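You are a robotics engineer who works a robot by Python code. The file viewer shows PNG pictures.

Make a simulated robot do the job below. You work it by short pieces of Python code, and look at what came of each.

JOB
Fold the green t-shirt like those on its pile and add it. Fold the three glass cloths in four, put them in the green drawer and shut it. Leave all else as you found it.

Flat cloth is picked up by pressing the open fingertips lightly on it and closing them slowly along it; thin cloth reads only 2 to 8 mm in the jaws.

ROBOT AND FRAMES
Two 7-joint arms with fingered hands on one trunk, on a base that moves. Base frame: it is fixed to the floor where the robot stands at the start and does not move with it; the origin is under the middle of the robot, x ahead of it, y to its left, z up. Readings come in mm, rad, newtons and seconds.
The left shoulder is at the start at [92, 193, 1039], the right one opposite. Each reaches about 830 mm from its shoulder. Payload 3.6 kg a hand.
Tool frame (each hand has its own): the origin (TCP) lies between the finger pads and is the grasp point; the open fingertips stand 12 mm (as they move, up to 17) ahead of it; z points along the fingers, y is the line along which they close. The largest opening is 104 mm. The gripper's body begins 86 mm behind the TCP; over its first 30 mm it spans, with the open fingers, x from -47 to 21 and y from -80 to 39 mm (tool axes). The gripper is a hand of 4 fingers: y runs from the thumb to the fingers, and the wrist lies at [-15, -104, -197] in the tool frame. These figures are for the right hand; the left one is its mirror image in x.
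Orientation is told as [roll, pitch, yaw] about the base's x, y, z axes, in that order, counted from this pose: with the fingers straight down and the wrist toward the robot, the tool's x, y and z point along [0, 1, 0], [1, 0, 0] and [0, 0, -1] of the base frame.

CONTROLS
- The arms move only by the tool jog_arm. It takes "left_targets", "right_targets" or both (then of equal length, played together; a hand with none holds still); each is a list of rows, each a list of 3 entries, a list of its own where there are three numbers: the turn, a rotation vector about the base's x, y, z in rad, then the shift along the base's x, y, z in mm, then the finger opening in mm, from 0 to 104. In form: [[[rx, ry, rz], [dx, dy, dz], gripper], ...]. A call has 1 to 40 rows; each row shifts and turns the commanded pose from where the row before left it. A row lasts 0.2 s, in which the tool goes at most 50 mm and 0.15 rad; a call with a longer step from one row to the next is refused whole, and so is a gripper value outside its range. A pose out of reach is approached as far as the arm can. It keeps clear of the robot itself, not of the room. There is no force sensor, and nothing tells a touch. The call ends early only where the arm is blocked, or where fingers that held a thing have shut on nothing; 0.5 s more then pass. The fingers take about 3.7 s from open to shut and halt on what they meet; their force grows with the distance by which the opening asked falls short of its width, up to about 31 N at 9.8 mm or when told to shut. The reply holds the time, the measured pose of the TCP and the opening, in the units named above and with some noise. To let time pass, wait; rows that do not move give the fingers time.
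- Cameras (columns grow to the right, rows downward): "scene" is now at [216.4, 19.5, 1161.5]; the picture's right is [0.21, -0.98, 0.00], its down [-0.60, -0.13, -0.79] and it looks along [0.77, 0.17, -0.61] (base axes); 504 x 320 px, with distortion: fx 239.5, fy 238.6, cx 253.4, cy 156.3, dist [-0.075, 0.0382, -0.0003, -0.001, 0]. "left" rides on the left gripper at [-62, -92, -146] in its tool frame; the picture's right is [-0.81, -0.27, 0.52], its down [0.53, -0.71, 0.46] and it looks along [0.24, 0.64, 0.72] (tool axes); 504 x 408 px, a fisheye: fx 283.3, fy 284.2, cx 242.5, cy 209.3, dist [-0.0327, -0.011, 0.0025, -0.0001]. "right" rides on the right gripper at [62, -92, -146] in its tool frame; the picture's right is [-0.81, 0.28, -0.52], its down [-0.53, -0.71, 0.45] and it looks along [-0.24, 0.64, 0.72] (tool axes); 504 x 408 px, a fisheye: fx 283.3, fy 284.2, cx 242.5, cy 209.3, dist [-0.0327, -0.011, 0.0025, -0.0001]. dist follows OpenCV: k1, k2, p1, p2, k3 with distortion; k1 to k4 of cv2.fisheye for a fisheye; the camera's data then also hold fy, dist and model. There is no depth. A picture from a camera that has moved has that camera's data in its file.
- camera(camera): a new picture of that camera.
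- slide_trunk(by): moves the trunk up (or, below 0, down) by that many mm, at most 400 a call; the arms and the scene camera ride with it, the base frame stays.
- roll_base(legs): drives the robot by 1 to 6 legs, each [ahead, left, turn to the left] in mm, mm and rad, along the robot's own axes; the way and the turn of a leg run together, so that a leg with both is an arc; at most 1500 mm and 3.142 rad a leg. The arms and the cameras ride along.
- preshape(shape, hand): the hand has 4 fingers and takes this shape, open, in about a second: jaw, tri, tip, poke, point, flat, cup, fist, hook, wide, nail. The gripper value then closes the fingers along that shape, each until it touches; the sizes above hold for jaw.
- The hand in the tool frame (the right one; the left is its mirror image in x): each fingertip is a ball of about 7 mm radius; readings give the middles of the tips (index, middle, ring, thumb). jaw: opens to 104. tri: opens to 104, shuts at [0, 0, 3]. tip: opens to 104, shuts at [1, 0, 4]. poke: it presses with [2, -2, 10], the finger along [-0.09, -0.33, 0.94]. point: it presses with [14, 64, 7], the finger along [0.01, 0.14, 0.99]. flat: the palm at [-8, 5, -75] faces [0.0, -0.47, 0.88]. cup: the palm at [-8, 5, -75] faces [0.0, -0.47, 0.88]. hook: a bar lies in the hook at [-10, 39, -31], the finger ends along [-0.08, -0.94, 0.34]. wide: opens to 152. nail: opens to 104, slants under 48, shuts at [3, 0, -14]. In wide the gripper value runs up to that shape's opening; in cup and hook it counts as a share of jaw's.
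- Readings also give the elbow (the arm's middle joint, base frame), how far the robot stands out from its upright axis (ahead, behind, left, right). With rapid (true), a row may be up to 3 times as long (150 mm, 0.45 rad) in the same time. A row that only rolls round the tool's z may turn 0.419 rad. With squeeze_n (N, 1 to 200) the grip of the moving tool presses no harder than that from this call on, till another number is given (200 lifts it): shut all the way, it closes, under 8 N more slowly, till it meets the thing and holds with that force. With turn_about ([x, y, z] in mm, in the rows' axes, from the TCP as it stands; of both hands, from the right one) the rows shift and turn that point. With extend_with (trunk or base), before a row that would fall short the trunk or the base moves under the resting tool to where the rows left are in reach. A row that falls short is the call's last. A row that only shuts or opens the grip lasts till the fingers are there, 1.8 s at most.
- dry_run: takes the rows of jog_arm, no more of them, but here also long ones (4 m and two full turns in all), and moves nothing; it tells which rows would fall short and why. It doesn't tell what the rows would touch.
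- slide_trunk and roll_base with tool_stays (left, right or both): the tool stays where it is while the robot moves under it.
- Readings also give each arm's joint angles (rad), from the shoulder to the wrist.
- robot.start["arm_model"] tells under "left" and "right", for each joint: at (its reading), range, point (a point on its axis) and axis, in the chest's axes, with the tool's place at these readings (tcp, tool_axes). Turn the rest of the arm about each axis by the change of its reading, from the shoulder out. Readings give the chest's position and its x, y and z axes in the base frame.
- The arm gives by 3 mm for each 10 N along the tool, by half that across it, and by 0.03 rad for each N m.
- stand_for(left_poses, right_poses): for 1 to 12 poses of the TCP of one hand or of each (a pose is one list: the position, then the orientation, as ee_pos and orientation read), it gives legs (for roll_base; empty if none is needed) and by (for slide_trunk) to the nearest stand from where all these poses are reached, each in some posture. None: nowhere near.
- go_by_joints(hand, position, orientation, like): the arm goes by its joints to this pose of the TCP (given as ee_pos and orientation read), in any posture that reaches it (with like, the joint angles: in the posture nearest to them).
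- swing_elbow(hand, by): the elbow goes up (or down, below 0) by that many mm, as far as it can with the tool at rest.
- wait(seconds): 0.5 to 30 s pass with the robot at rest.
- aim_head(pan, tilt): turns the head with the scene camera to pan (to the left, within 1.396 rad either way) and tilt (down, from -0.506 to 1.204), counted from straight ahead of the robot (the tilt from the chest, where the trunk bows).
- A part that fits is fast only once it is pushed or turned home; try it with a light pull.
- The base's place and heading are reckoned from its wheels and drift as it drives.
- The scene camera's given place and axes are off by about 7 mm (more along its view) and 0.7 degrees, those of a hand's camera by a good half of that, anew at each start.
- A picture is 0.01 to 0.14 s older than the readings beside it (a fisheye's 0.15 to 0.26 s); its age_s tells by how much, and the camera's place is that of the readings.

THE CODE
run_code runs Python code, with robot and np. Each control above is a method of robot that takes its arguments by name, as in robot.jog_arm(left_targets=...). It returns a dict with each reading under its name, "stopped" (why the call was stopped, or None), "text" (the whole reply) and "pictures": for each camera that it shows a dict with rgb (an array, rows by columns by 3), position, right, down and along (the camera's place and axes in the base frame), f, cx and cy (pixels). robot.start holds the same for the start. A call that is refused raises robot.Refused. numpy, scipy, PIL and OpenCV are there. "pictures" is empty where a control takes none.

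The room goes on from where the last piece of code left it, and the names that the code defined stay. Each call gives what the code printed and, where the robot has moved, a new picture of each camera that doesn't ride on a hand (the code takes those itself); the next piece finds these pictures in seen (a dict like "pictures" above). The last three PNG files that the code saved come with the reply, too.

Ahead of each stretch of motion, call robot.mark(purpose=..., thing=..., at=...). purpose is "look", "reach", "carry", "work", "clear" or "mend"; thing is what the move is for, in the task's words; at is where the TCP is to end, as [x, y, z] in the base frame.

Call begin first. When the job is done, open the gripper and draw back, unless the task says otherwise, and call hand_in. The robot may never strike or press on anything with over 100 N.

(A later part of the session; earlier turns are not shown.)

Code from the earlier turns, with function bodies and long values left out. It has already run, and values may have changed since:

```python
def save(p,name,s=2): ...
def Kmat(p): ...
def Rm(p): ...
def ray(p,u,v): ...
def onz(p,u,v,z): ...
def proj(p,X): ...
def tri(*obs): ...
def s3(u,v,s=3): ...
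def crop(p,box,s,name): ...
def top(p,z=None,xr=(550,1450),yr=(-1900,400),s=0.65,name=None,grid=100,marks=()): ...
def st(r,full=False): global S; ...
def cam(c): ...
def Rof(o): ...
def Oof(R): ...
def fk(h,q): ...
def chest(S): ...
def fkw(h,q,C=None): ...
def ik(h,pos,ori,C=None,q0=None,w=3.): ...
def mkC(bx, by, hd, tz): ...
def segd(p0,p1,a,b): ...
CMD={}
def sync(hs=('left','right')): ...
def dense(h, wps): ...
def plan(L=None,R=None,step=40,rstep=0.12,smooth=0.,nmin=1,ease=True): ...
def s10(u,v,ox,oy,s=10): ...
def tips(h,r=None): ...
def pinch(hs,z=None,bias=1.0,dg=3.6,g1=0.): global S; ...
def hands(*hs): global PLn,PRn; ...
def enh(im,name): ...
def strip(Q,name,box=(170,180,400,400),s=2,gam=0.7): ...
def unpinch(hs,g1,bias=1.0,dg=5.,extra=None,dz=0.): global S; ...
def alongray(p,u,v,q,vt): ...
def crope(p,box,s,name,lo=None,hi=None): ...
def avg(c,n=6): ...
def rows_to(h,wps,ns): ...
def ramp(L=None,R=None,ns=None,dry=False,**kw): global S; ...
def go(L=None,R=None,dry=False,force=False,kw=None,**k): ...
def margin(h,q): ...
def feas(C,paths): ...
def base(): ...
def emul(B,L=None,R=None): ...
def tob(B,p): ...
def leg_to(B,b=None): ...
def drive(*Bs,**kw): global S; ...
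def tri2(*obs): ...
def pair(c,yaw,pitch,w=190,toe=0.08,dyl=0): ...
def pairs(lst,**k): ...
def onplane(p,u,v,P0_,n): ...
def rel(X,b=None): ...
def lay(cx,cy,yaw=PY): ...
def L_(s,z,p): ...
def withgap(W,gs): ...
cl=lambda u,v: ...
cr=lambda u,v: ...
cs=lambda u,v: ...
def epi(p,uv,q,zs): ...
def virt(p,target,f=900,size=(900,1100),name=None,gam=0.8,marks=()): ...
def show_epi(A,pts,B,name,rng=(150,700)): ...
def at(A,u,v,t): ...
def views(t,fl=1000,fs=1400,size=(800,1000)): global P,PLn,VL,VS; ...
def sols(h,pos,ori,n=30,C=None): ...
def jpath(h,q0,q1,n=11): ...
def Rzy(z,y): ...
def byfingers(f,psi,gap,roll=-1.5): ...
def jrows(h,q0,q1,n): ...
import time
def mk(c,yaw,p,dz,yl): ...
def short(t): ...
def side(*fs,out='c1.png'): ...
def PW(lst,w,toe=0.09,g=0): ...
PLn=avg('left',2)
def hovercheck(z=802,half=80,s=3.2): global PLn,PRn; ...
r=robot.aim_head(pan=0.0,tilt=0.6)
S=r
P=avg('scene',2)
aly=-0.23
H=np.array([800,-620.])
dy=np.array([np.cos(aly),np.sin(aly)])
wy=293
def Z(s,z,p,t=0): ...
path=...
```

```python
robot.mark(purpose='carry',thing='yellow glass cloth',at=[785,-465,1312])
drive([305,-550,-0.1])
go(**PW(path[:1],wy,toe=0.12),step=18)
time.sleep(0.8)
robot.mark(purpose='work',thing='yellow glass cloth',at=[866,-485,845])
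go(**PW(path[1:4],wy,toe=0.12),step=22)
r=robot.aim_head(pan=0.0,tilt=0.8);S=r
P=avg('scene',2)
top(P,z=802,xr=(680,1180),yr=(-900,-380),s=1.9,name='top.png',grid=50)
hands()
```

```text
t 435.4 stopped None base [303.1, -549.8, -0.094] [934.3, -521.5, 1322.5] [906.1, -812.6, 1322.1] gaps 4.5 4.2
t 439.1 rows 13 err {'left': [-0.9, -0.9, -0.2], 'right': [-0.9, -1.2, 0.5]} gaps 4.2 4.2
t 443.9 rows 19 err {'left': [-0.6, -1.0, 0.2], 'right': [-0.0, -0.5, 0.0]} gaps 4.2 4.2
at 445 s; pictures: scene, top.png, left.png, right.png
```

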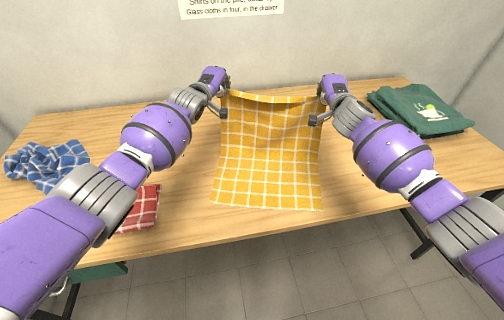

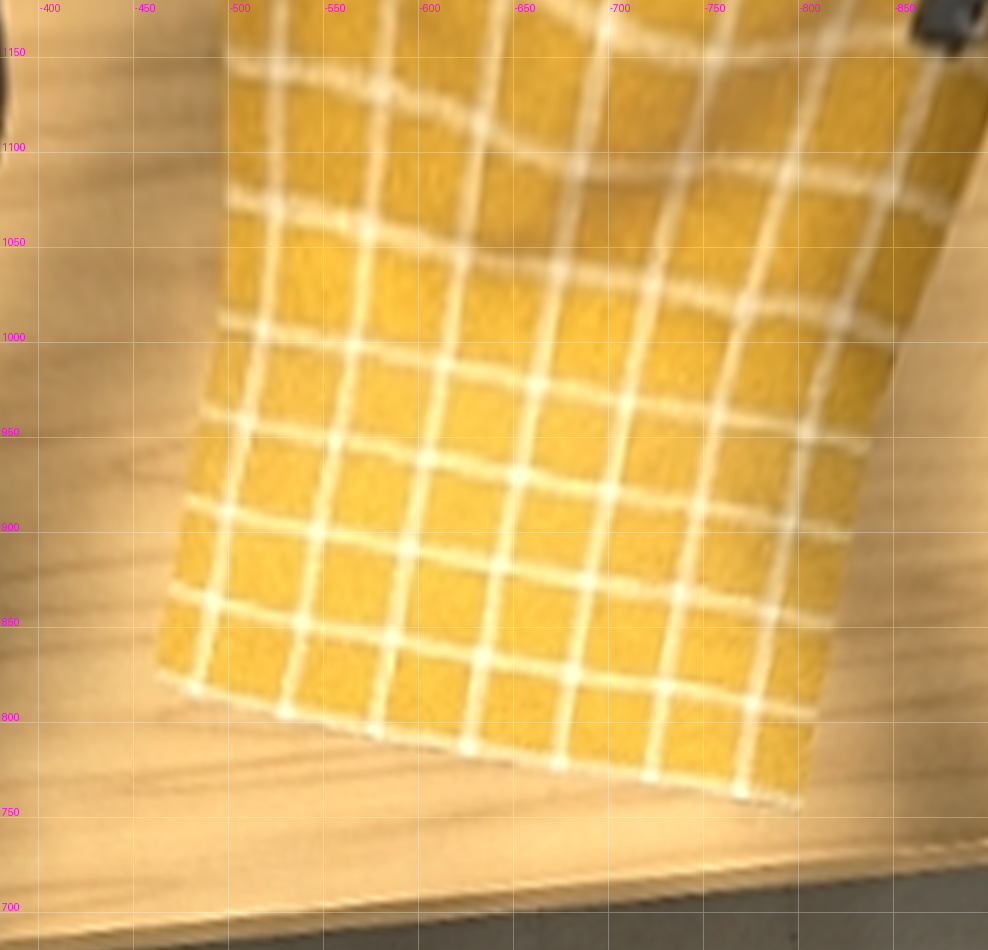

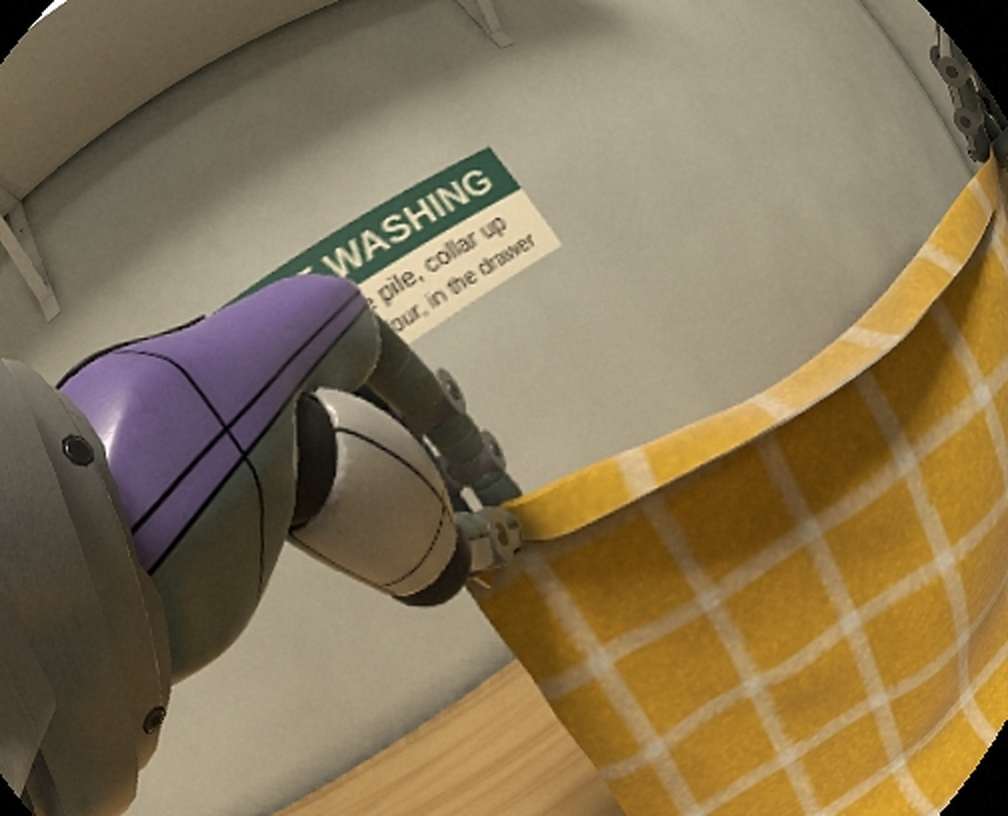

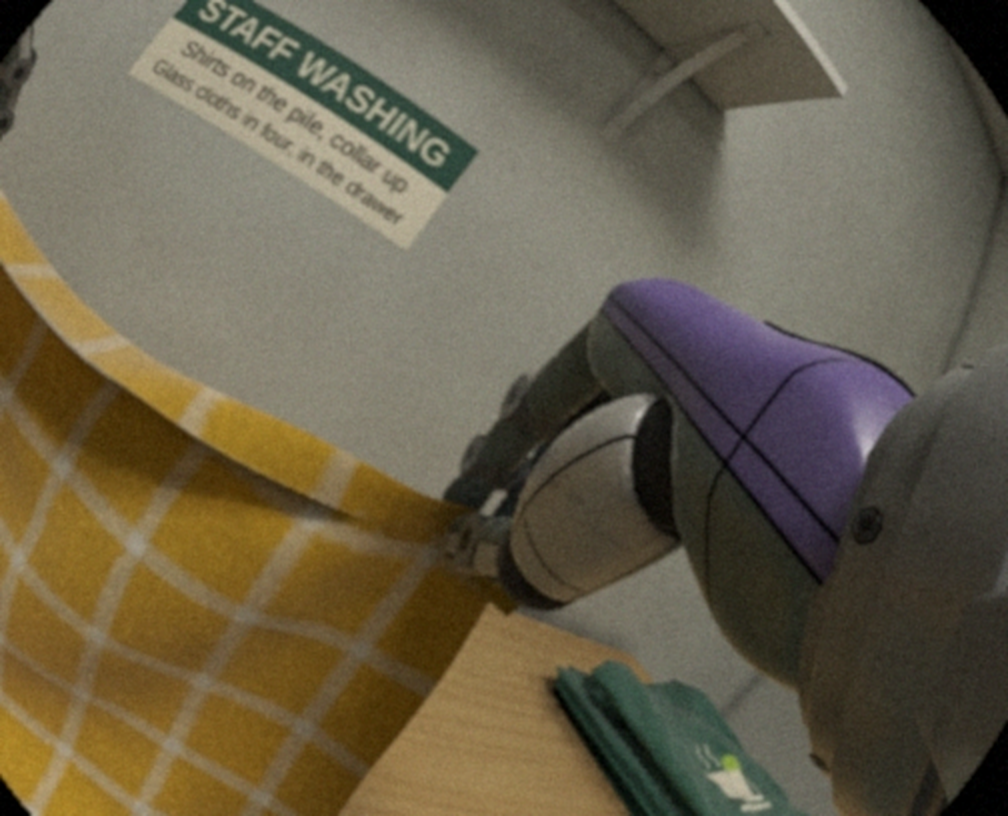

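```python
aly=-0.2;H=np.array([790,-631.]);dy=np.array([np.cos(aly),np.sin(aly)])
go(**PW([Z(155,1000,-0.45),Z(68,905,-0.05),Z(33,846,0.12)],wy,toe=0.1),step=20)
P=avg('scene',2)
top(P,z=804,xr=(680,1180),yr=(-900,-380),s=1.9,name='top.png',grid=50)
hovercheck(z=802);save(PLn,'left.png')
```

```text
t 449.7 rows 17 err {'left': [-0.9, -1.5, -0.3], 'right': [-0.7, 0.1, 0.8]} gaps 4.0 4.2
at 450 s; pictures: scene, top.png, c1.png, left.png
```

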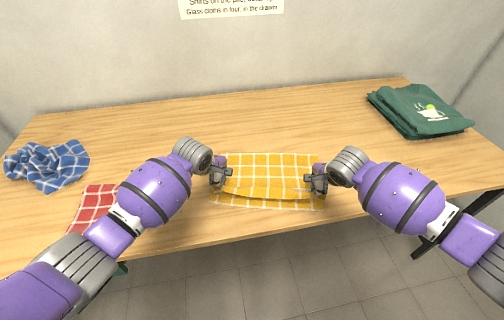

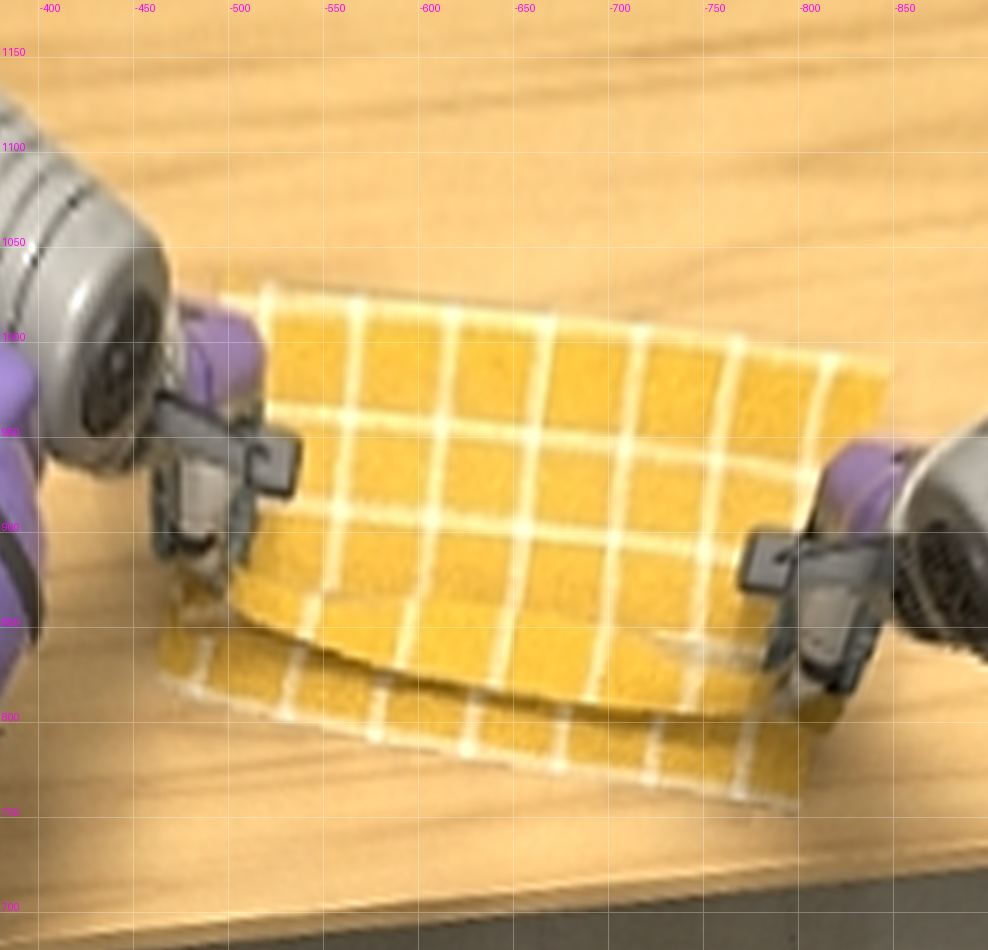

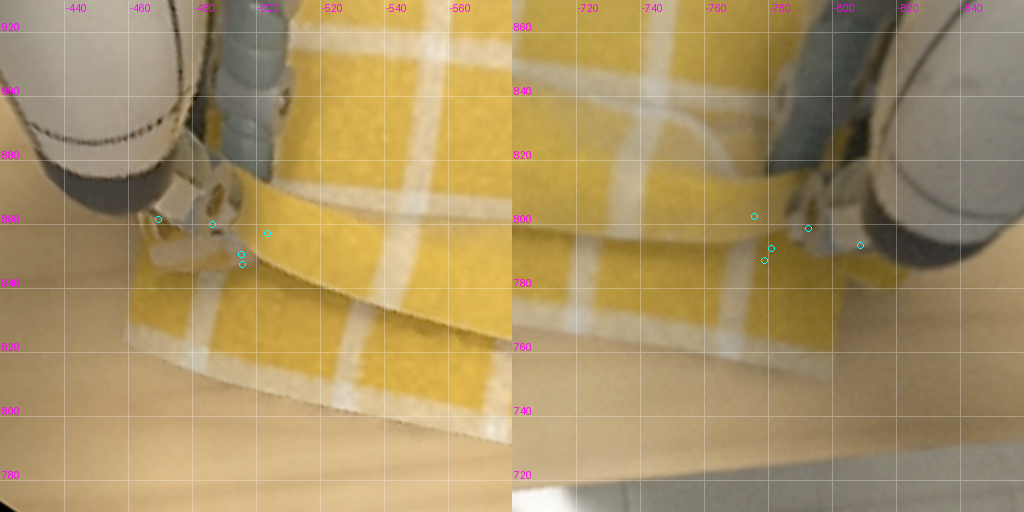

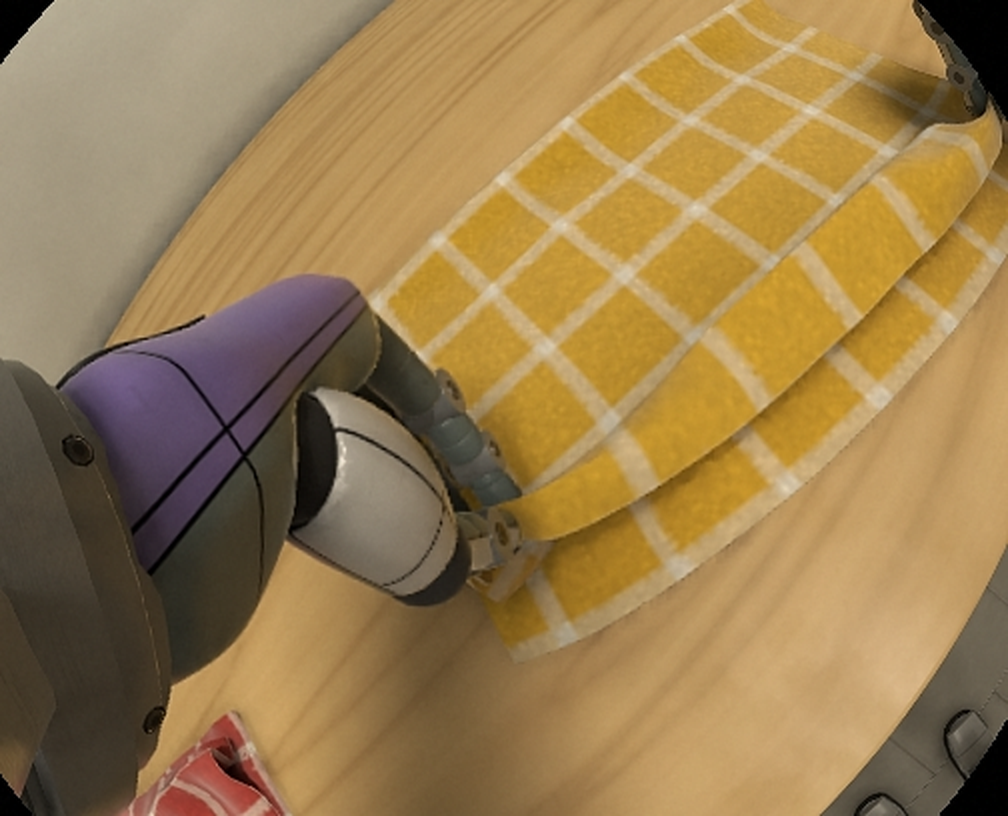

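```python
go(**PW([Z(100,905,-0.05),Z(205,985,-0.45)],wy,toe=0.1),step=24)
go(**PW([Z(180,935,-0.35),Z(105,875,-0.1),Z(28,840,0.12)],wy,toe=0.1),step=20)
P=avg('scene',2)
top(P,z=805,xr=(680,1180),yr=(-900,-380),s=1.9,name='top.png',grid=50)
hands('left')
```

```text
t 452.7 rows 11 err {'left': [-0.9, -1.6, -0.1], 'right': [0.1, 0.5, 1.0]} gaps 4.0 4.2
t 456.3 rows 13 err {'left': [-0.5, 0.1, -0.4], 'right': [-0.2, 0.4, 0.9]} gaps 4.0 4.2
at 456 s; pictures: scene, top.png, left.png
```

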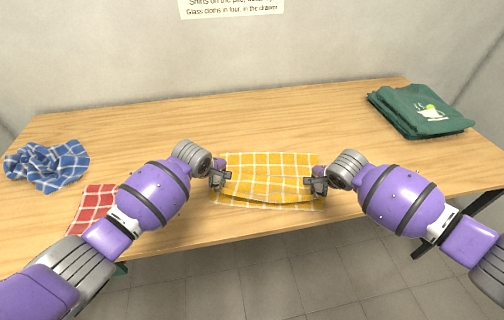

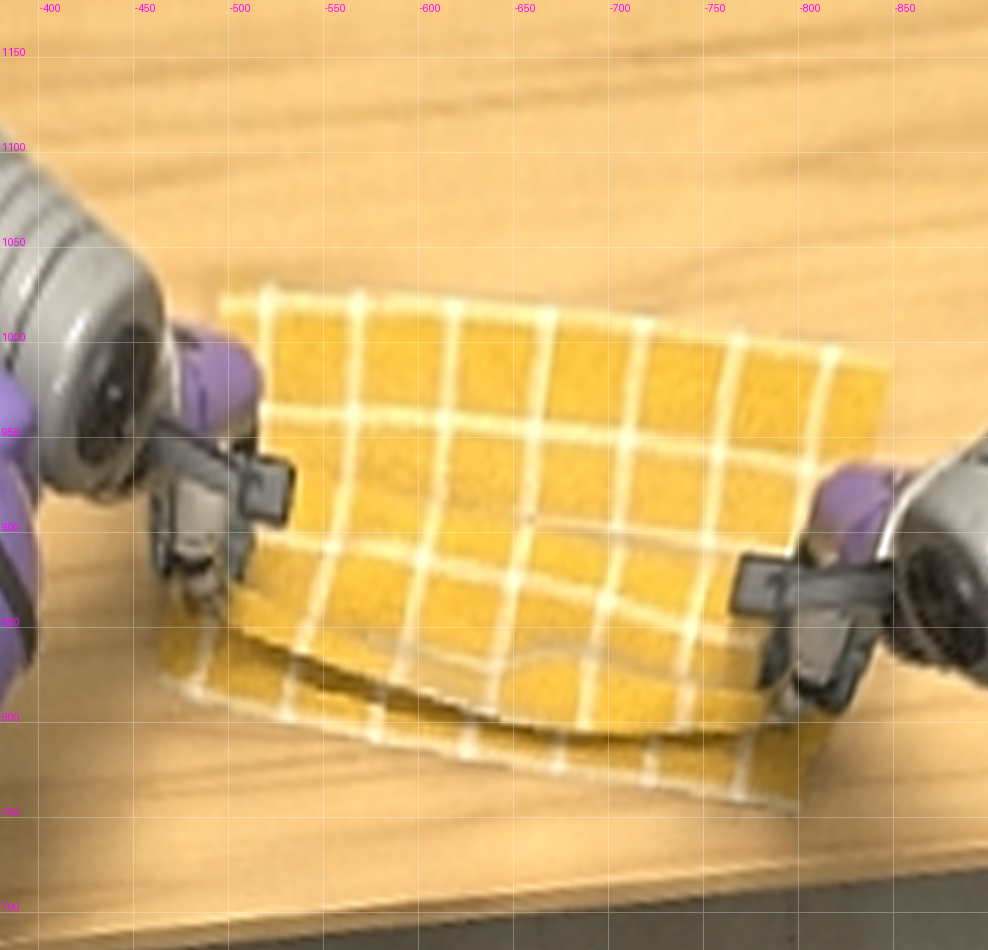

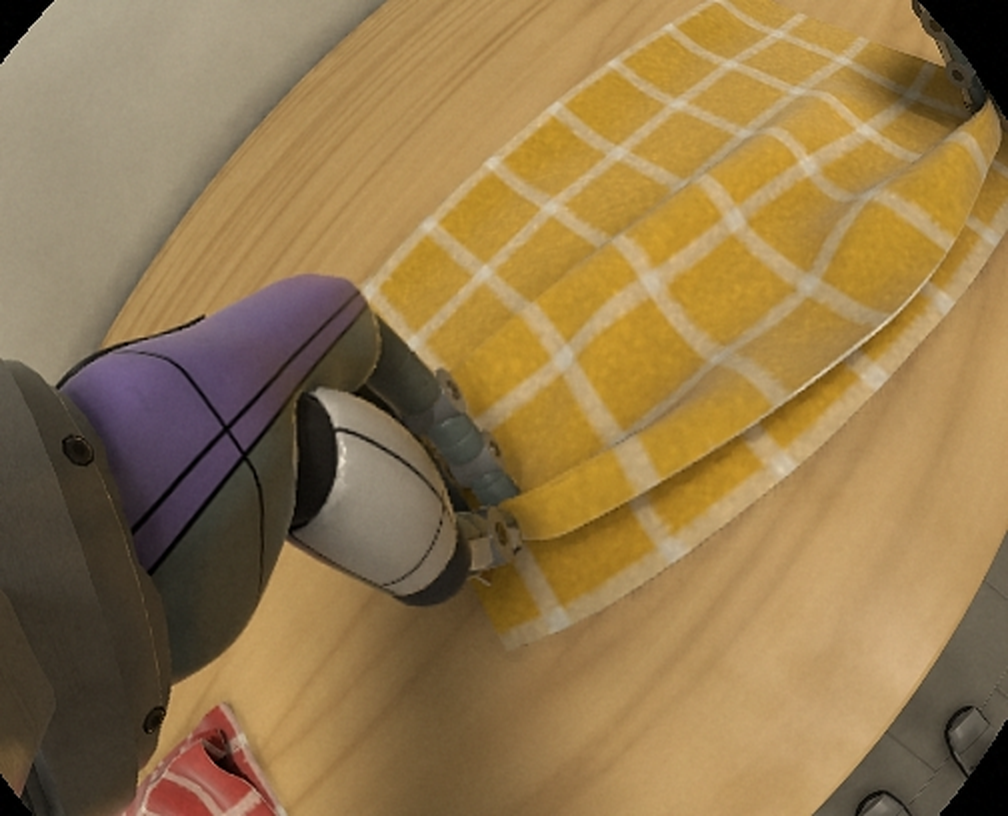

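```python
pl=CMD['left'][0].copy();pr=CMD['right'][0].copy();d3=np.array([*dy,0]);n3=np.array([-dy[1],dy[0],0])
oL=[0,0.12,aly-0.1];oR=[0,0.12,aly+0.1]
robot.mark(purpose='clear',thing='yellow glass cloth',at=(pl+[0,0,120]).round().tolist())
ramp(L=[(pl-6*d3,oL,0),(pl-12*d3+[0,0,6],oL,34),(pl+50*n3+[0,0,125],[0,-0.05,0.1],50)],R=[(pr-6*d3,oR,0),(pr-12*d3+[0,0,6],oR,34),(pr-50*n3+[0,0,125],[0,-0.05,0.3],50)],ns=[1,5,5])
P=avg('scene',3)
top(P,z=805,xr=(680,1180),yr=(-900,-380),s=1.9,name='top.png',grid=50)
hands()
```

```text
t 459.4 None [('left', 48.2, [855.4, -444.6, 964.4]), ('right', 48.0, [778.1, -828.9, 966.0])]
at 459 s; pictures: scene, top.png, left.png, right.png
```

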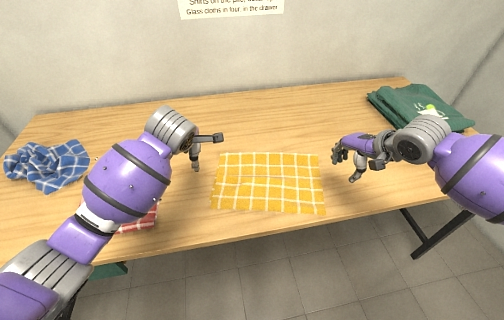

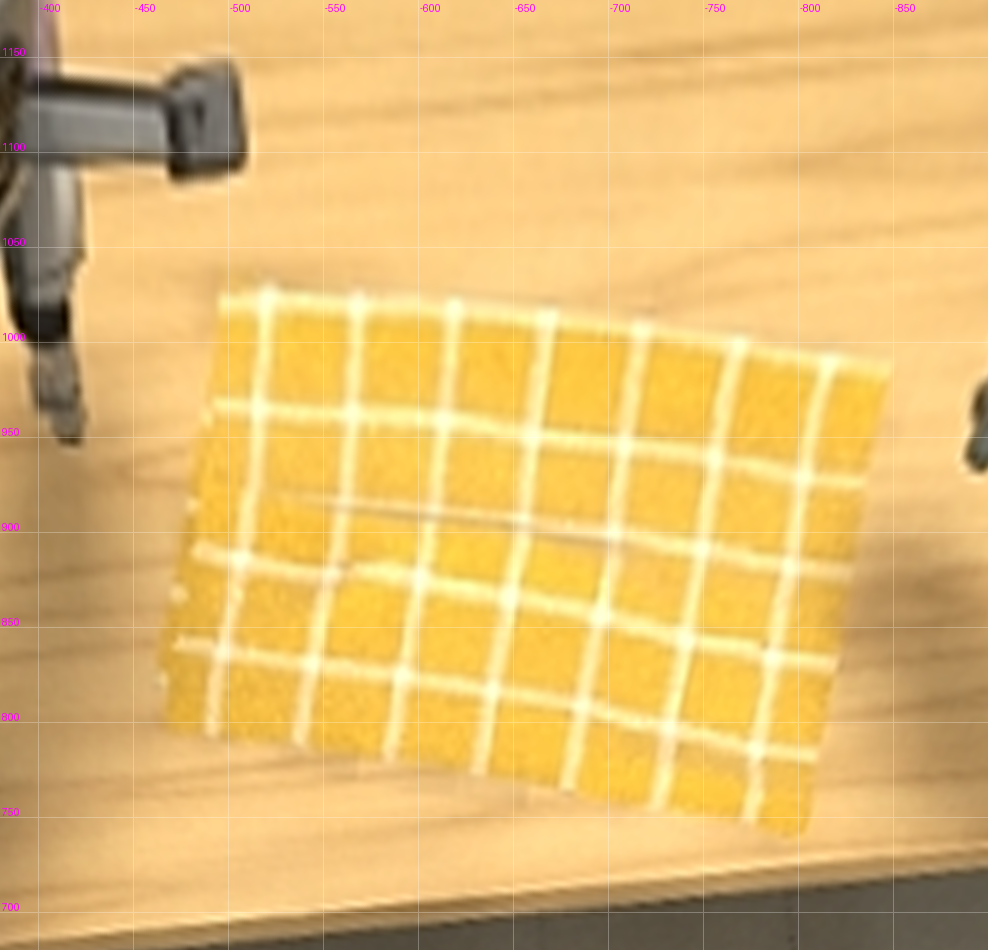

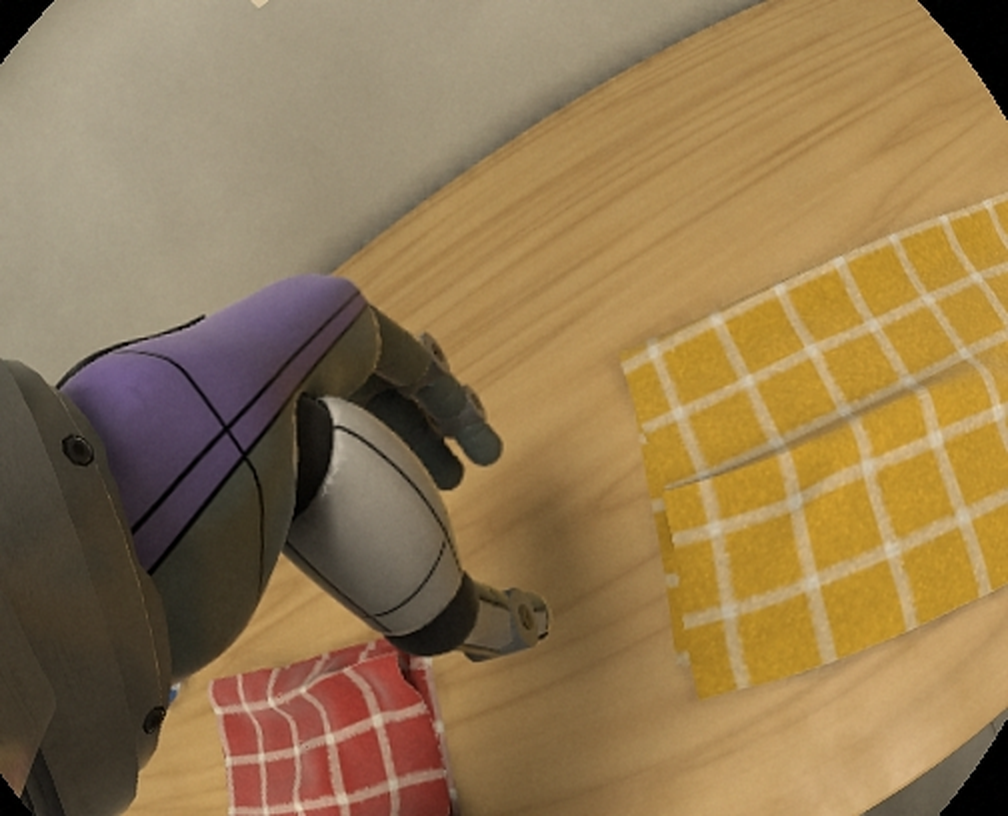

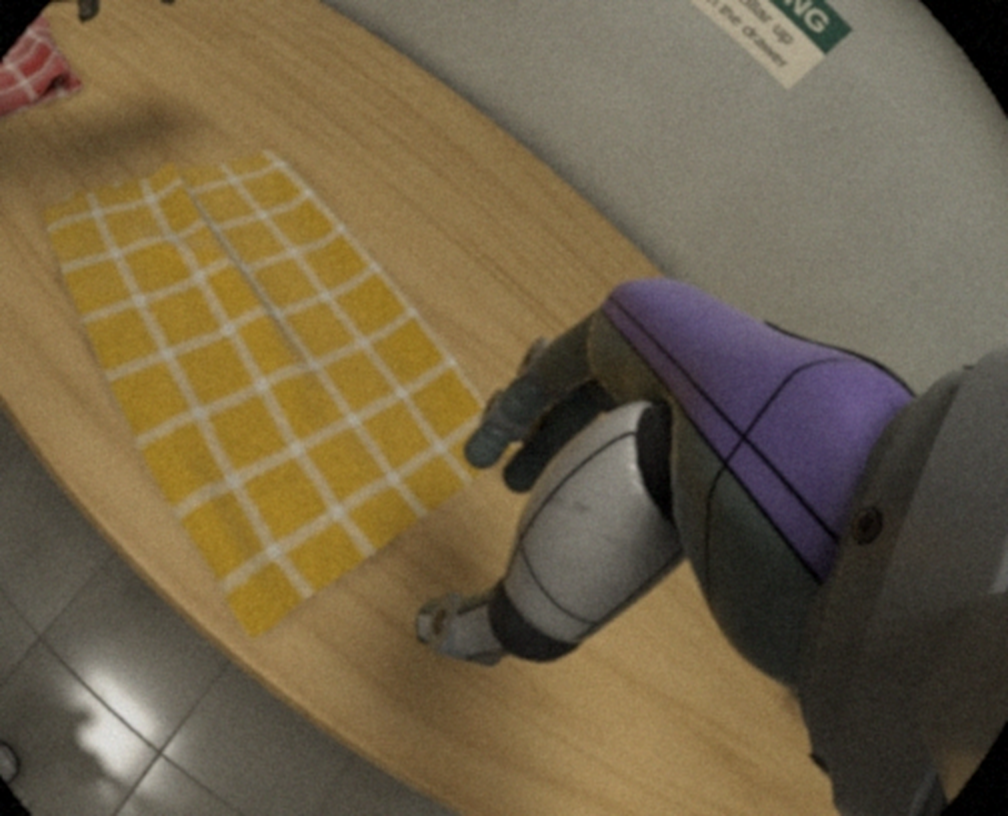

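```python
Ehem=np.array([738,-801.]);Efold=np.array([979,-847.]);de=(Efold-Ehem)/np.linalg.norm(Efold-Ehem);ne=np.array([-de[1],de[0]]);ye=np.arctan2(de[1],de[0])-np.pi/2
print(de,ye,np.linalg.norm(Efold-Ehem))
pLs=Efold-30*de+22*ne;pRs=Ehem+40*de+22*ne;print(pLs,pRs,np.linalg.norm(pLs-pRs))
robot.mark(purpose='reach',thing='yellow glass cloth',at=[*pRs.round().tolist(),810])
drive([432,-470,-0.62])
Lw=[((*pLs,958),[0,0.025,ye-0.08],50)];Rw=[((*pRs,958),[0,0.025,ye+0.08],50)]
go(L=Lw,R=Rw,dry=True,step=35)
```

```text
[ 0.98226715 -0.18748668] -1.7593991476197943 245.3507693079441
[ 953.65669247 -819.76552253] [ 781.41539271 -786.88958979] 175.35076930794398
t 461.6 stopped None base [429.3, -465.2, -0.615] [962.7, -650.3, 964.4] [705.1, -946.0, 965.8] gaps 48.5 48.0
rows 14 left hand would fall short: row 13, 14 (row 13: the arm is stretched; short by 6.0 mm and 0.052 rad; the last pose is in reach with the trunk moved by -100.0 mm; with extend_with the robot looks for a place from which the rows are in reach)
left fingertips at the last pose, as now bent (base frame): [[939.0, -849.0, 953.0], [955.0, -853.0, 953.0], [971.0, -857.0, 957.0], [962.0, -788.0, 956.0]]
right fingertips at the last pose, as now bent (base frame): [[783.0, -820.0, 953.0], [766.0, -818.0, 953.0], [750.0, -816.0, 956.0], [784.0, -755.0, 956.0]]
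at 462 s; pictures: scene
```

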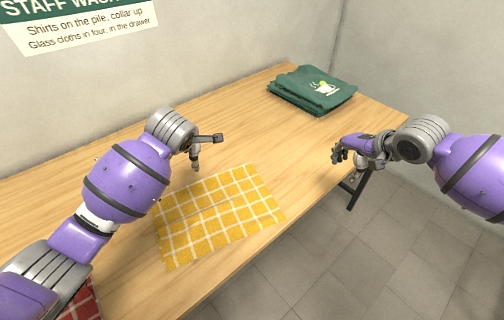

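```python
r=robot.slide_trunk(by=-100);S=r;sync();print(S['left_ee_pos'],S['right_ee_pos'],S['stopped'])
oL=[0,0.025,ye-0.08];oR=[0,0.025,ye+0.08]
Lw=[((960,-735,872),[0,0,-1.1],50),((*pLs,860),oL,50)];Rw=[((740,-870,872),[0,0,-0.95],50),((*pRs,860),oR,50)]
go(L=Lw,R=Rw,step=35,rstep=0.13)
hovercheck(z=805);save(PLn,'left.png');st(S)
```

```text
[963.1, -651.0, 865.8] [705.3, -946.1, 867.4] None
t 466.9 rows 13 err {'left': [-1.0, -0.0, -1.7], 'right': [-0.6, -0.5, -1.7]} gaps 48.5 48.2
t 466.9 stopped None
left [952.7, -819.8, 858.3] [0.002, 0.024, -1.836] gap 48.5 q [1.428, 0.08, -0.562, 0.876, 0.974, -1.318, -0.876] elb [821.0, -495.0, 1037.0]
right [780.8, -787.4, 858.3] [0.003, 0.024, -1.674] gap 48.2 q [0.766, -0.29, -0.445, 1.765, -0.833, -2.004, 1.145] elb [524.0, -646.0, 920.0]
base [429.5, -465.1, -0.615] out [690.0, 260.0, 280.0, 260.0] chest [467.5, -494.0, 1201.6] [0.7348, -0.5172, -0.4389] trunk [-425.0, 112.0]
at 467 s; pictures: scene, c1.png, left.png
```

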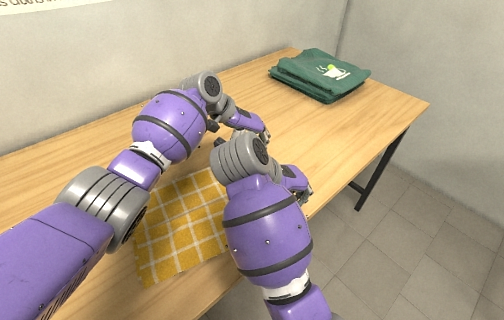

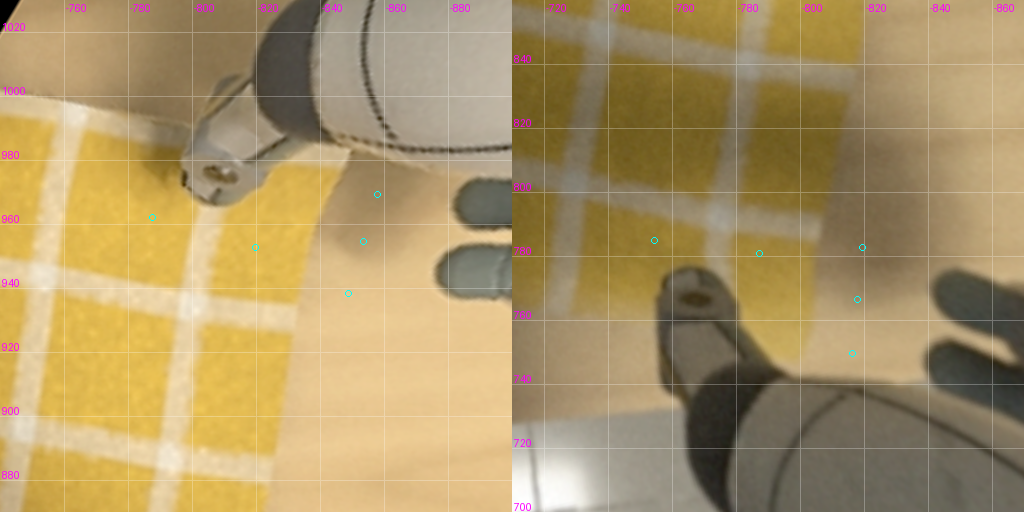

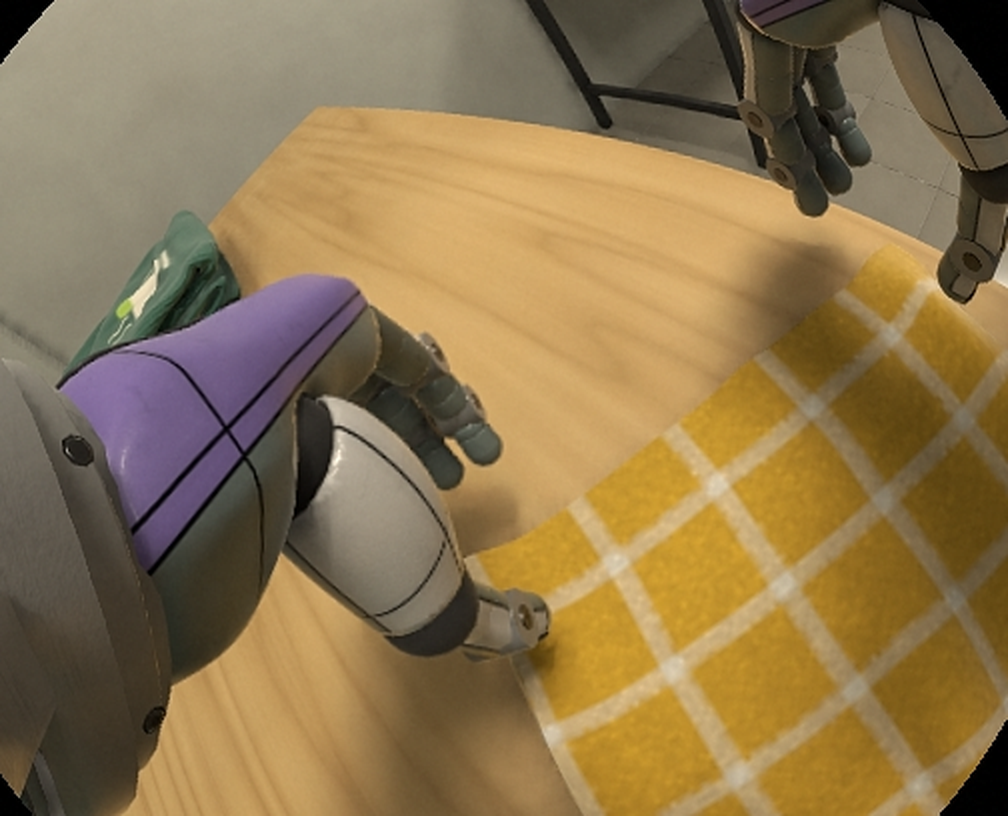

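```python
de3=np.array([*de,0]);ne3=np.array([*ne,0])
pl=CMD['left'][0]+3*ne3+1*de3;pr=CMD['right'][0]+4*ne3+7*de3
ramp(L=[((*pl[:2],826),oL,50),((*pl[:2],809.5),oL,50)],R=[((*pr[:2],826),oR,50),((*pr[:2],809.5),oR,50)],ns=[3,3])
pinch(['left','right'],bias=-1,dg=3.6)
hands()
```

```text
t 468.6 None [('left', 49.0, [954.0, -817.7, 812.3]), ('right', 49.0, [788.0, -784.8, 812.5])]
t 472.1 None [('left', 10.0, [959.8, -796.6, 811.7]), ('right', 10.2, [791.0, -762.7, 811.7])]
at 472 s; pictures: scene, left.png, right.png
```

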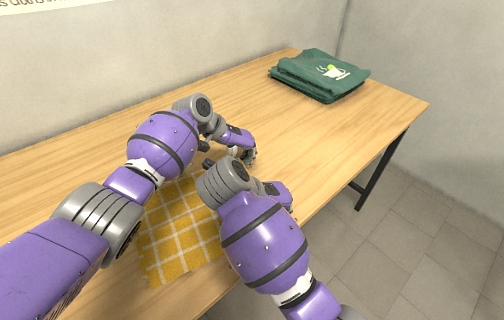

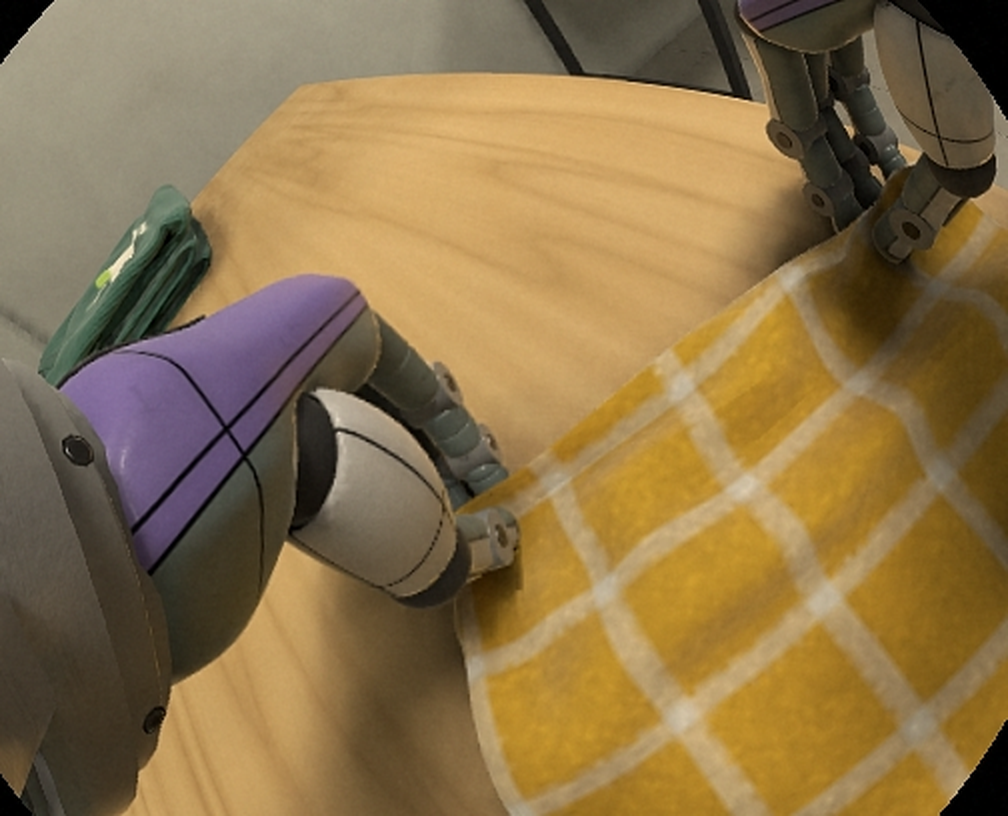

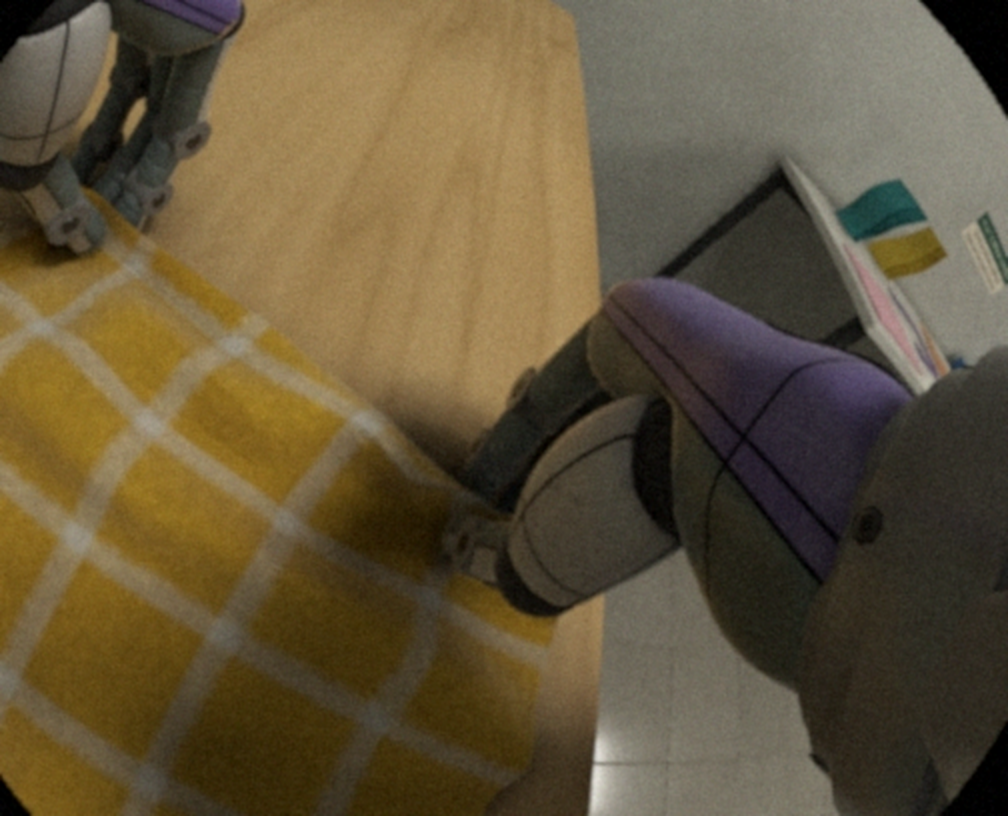

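```python
pl=CMD['left'][0].copy();pr=CMD['right'][0].copy();c0=(pl+pr)/2;w2=np.linalg.norm(pl-pr);y0=np.arctan2(*(pl-pr)[:2]*[-1,1]);print(c0,w2,y0)
b=base();cE=tob(b,(560,0,1180));print(cE)
W=PW([(c0+30*ne3+[0,0,110],y0,-0.1),(c0+55*ne3+[10,0,300],y0+0.2,-0.3),((890,-750,1175),y0+0.65,-0.45),(cE,b[2],-0.5)],w2-1,toe=0.09)
robot.mark(purpose='work',thing='yellow glass cloth',at=W['L'][-1][0].round().tolist())
go(**W,step=24,rstep=0.1)
st(S)
P=avg('scene',2)
VS=virt(P,cE-[0,0,170],f=900,size=(900,1000),name='c1.png')
hands()
```

```text
[ 876.51178754 -777.63730709  809.5       ] 173.1084746250037 -1.7651759044424071
[ 886.99313026 -788.19677248 1180.        ]
DRY: right hand would fall short: row 3, 4, 5, 6, 7, 8, 9, 10, 11, 12, 13 (row 3: the arm would meet the robot's body; short by 9.0 mm and 0.017 rad; another posture of the arm reaches the last pose; with extend_with the robot looks for a place from which the rows are in reach)
left fingertips at the last pose, as now bent (base frame): [[942.0, -730.0, 1181.0], [953.0, -718.0, 1182.0], [960.0, -703.0, 1183.0], [934.0, -718.0, 1177.0]]
right fingertips at the last pose, as now bent (base frame): [[850.0, -860.0, 1181.0], [840.0, -874.0, 1181.0], [829.0, -886.0, 1182.0], [834.0, -855.0, 1176.0]]
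Traceback (most recent call last):
  File "code167", line 6, in <module>
    go(**W,step=24,rstep=0.1)
    ~~^^^^^^^^^^^^^^^^^^^^^^^
  File "code43", line 22, in go
    print('DRY:',d);raise RuntimeError('not in reach')
                    ^^^^^^^^^^^^^^^^^^^^^^^^^^^^^^^^^^
RuntimeError: not in reach
at 472 s; pictures: scene
```

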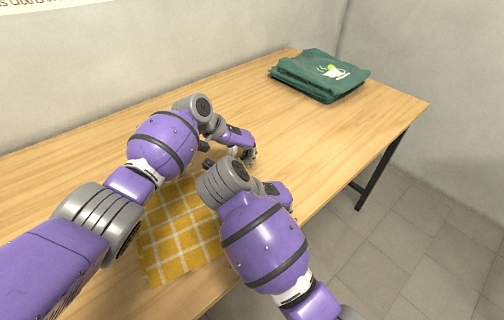

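```python
cands=[[(c0+[8,-8,110],y0+0.03,-0.12),(c0+[15,-15,290],y0+0.25,-0.3),((895,-795,1175),y0+0.7,-0.45),(cE,b[2],-0.5)],
[(c0+[10,-20,110],y0+0.12,-0.12),(c0+[20,-30,290],y0+0.45,-0.3),((895,-800,1175),y0+0.8,-0.45),(cE,b[2],-0.5)],
[(c0+[10,-30,110],y0+0.2,-0.1),(c0+[25,-50,290],y0+0.6,-0.3),((900,-815,1175),y0+0.9,-0.45),(cE+[10,-15,0],b[2],-0.5)]]
for c in cands:
    W=PW(c,w2-1,toe=0.09);go(**W,dry=True,step=24,rstep=0.1)
```

```text
rows 23 right hand would fall short: row 4, 5, 6, 7, 8, 9, 10, 11, 12, 13 (row 4: the arm would meet the robot's body; short by 9.0 mm and 0.017 rad; another posture of the arm reaches the last pose; with extend_with the robot looks for a place from which the rows are in reach)
left fingertips at the last pose, as now bent (base frame): [[941.0, -730.0, 1181.0], [952.0, -718.0, 1182.0], [959.0, -703.0, 1183.0], [933.0, -718.0, 1177.0]]
right fingertips at the last pose, as now bent (base frame): [[850.0, -859.0, 1181.0], [840.0, -873.0, 1181.0], [829.0, -885.0, 1182.0], [834.0, -854.0, 1176.0]]
rows 21 every row is in reach
left fingertips at the last pose, as now bent (base frame): [[942.0, -729.0, 1181.0], [953.0, -718.0, 1182.0], [960.0, -703.0, 1183.0], [934.0, -717.0, 1177.0]]
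right fingertips at the last pose, as now bent (base frame): [[850.0, -860.0, 1181.0], [840.0, -874.0, 1181.0], [829.0, -886.0, 1182.0], [834.0, -855.0, 1176.0]]
rows 20 every row is in reach
left fingertips at the last pose, as now bent (base frame): [[951.0, -745.0, 1181.0], [962.0, -733.0, 1182.0], [969.0, -718.0, 1183.0], [943.0, -733.0, 1177.0]]
right fingertips at the last pose, as now bent (base frame): [[860.0, -875.0, 1181.0], [851.0, -889.0, 1181.0], [839.0, -900.0, 1182.0], [844.0, -870.0, 1176.0]]
at 472 s; pictures: scene
```

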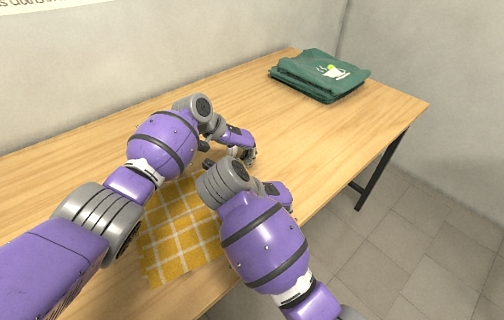

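```python
W=PW(cands[1],w2-1,toe=0.09)
go(**W,step=20,rstep=0.09)
st(S)
P=avg('scene',2)
VS=virt(P,cE-[0,0,170],f=900,size=(900,1000),name='c1.png')
hands()
```

```text
t 477.8 rows 25 err {'left': [-0.6, -0.5, -1.2], 'right': [-1.0, -0.5, -1.5]} gaps 9.5 7.2
t 477.8 stopped None
left [936.0, -718.4, 1178.8] [-0.002, -0.499, -0.7] gap 9.5 q [1.47, 0.258, -0.452, 2.15, 0.255, -1.869, 0.539] elb [855.0, -449.0, 1053.0]
right [836.3, -859.0, 1178.5] [0.0, -0.503, -0.525] gap 7.2 q [1.37, 0.005, -0.271, 2.155, 0.021, -1.908, 0.234] elb [591.0, -809.0, 1023.0]
base [429.6, -465.1, -0.615] out [590.0, 260.0, 330.0, 260.0] chest [467.8, -494.2, 1200.4] [0.7341, -0.5167, -0.4406] trunk [-425.0, 112.0]
at 481 s; pictures: scene, c1.png, left.png, right.png
```

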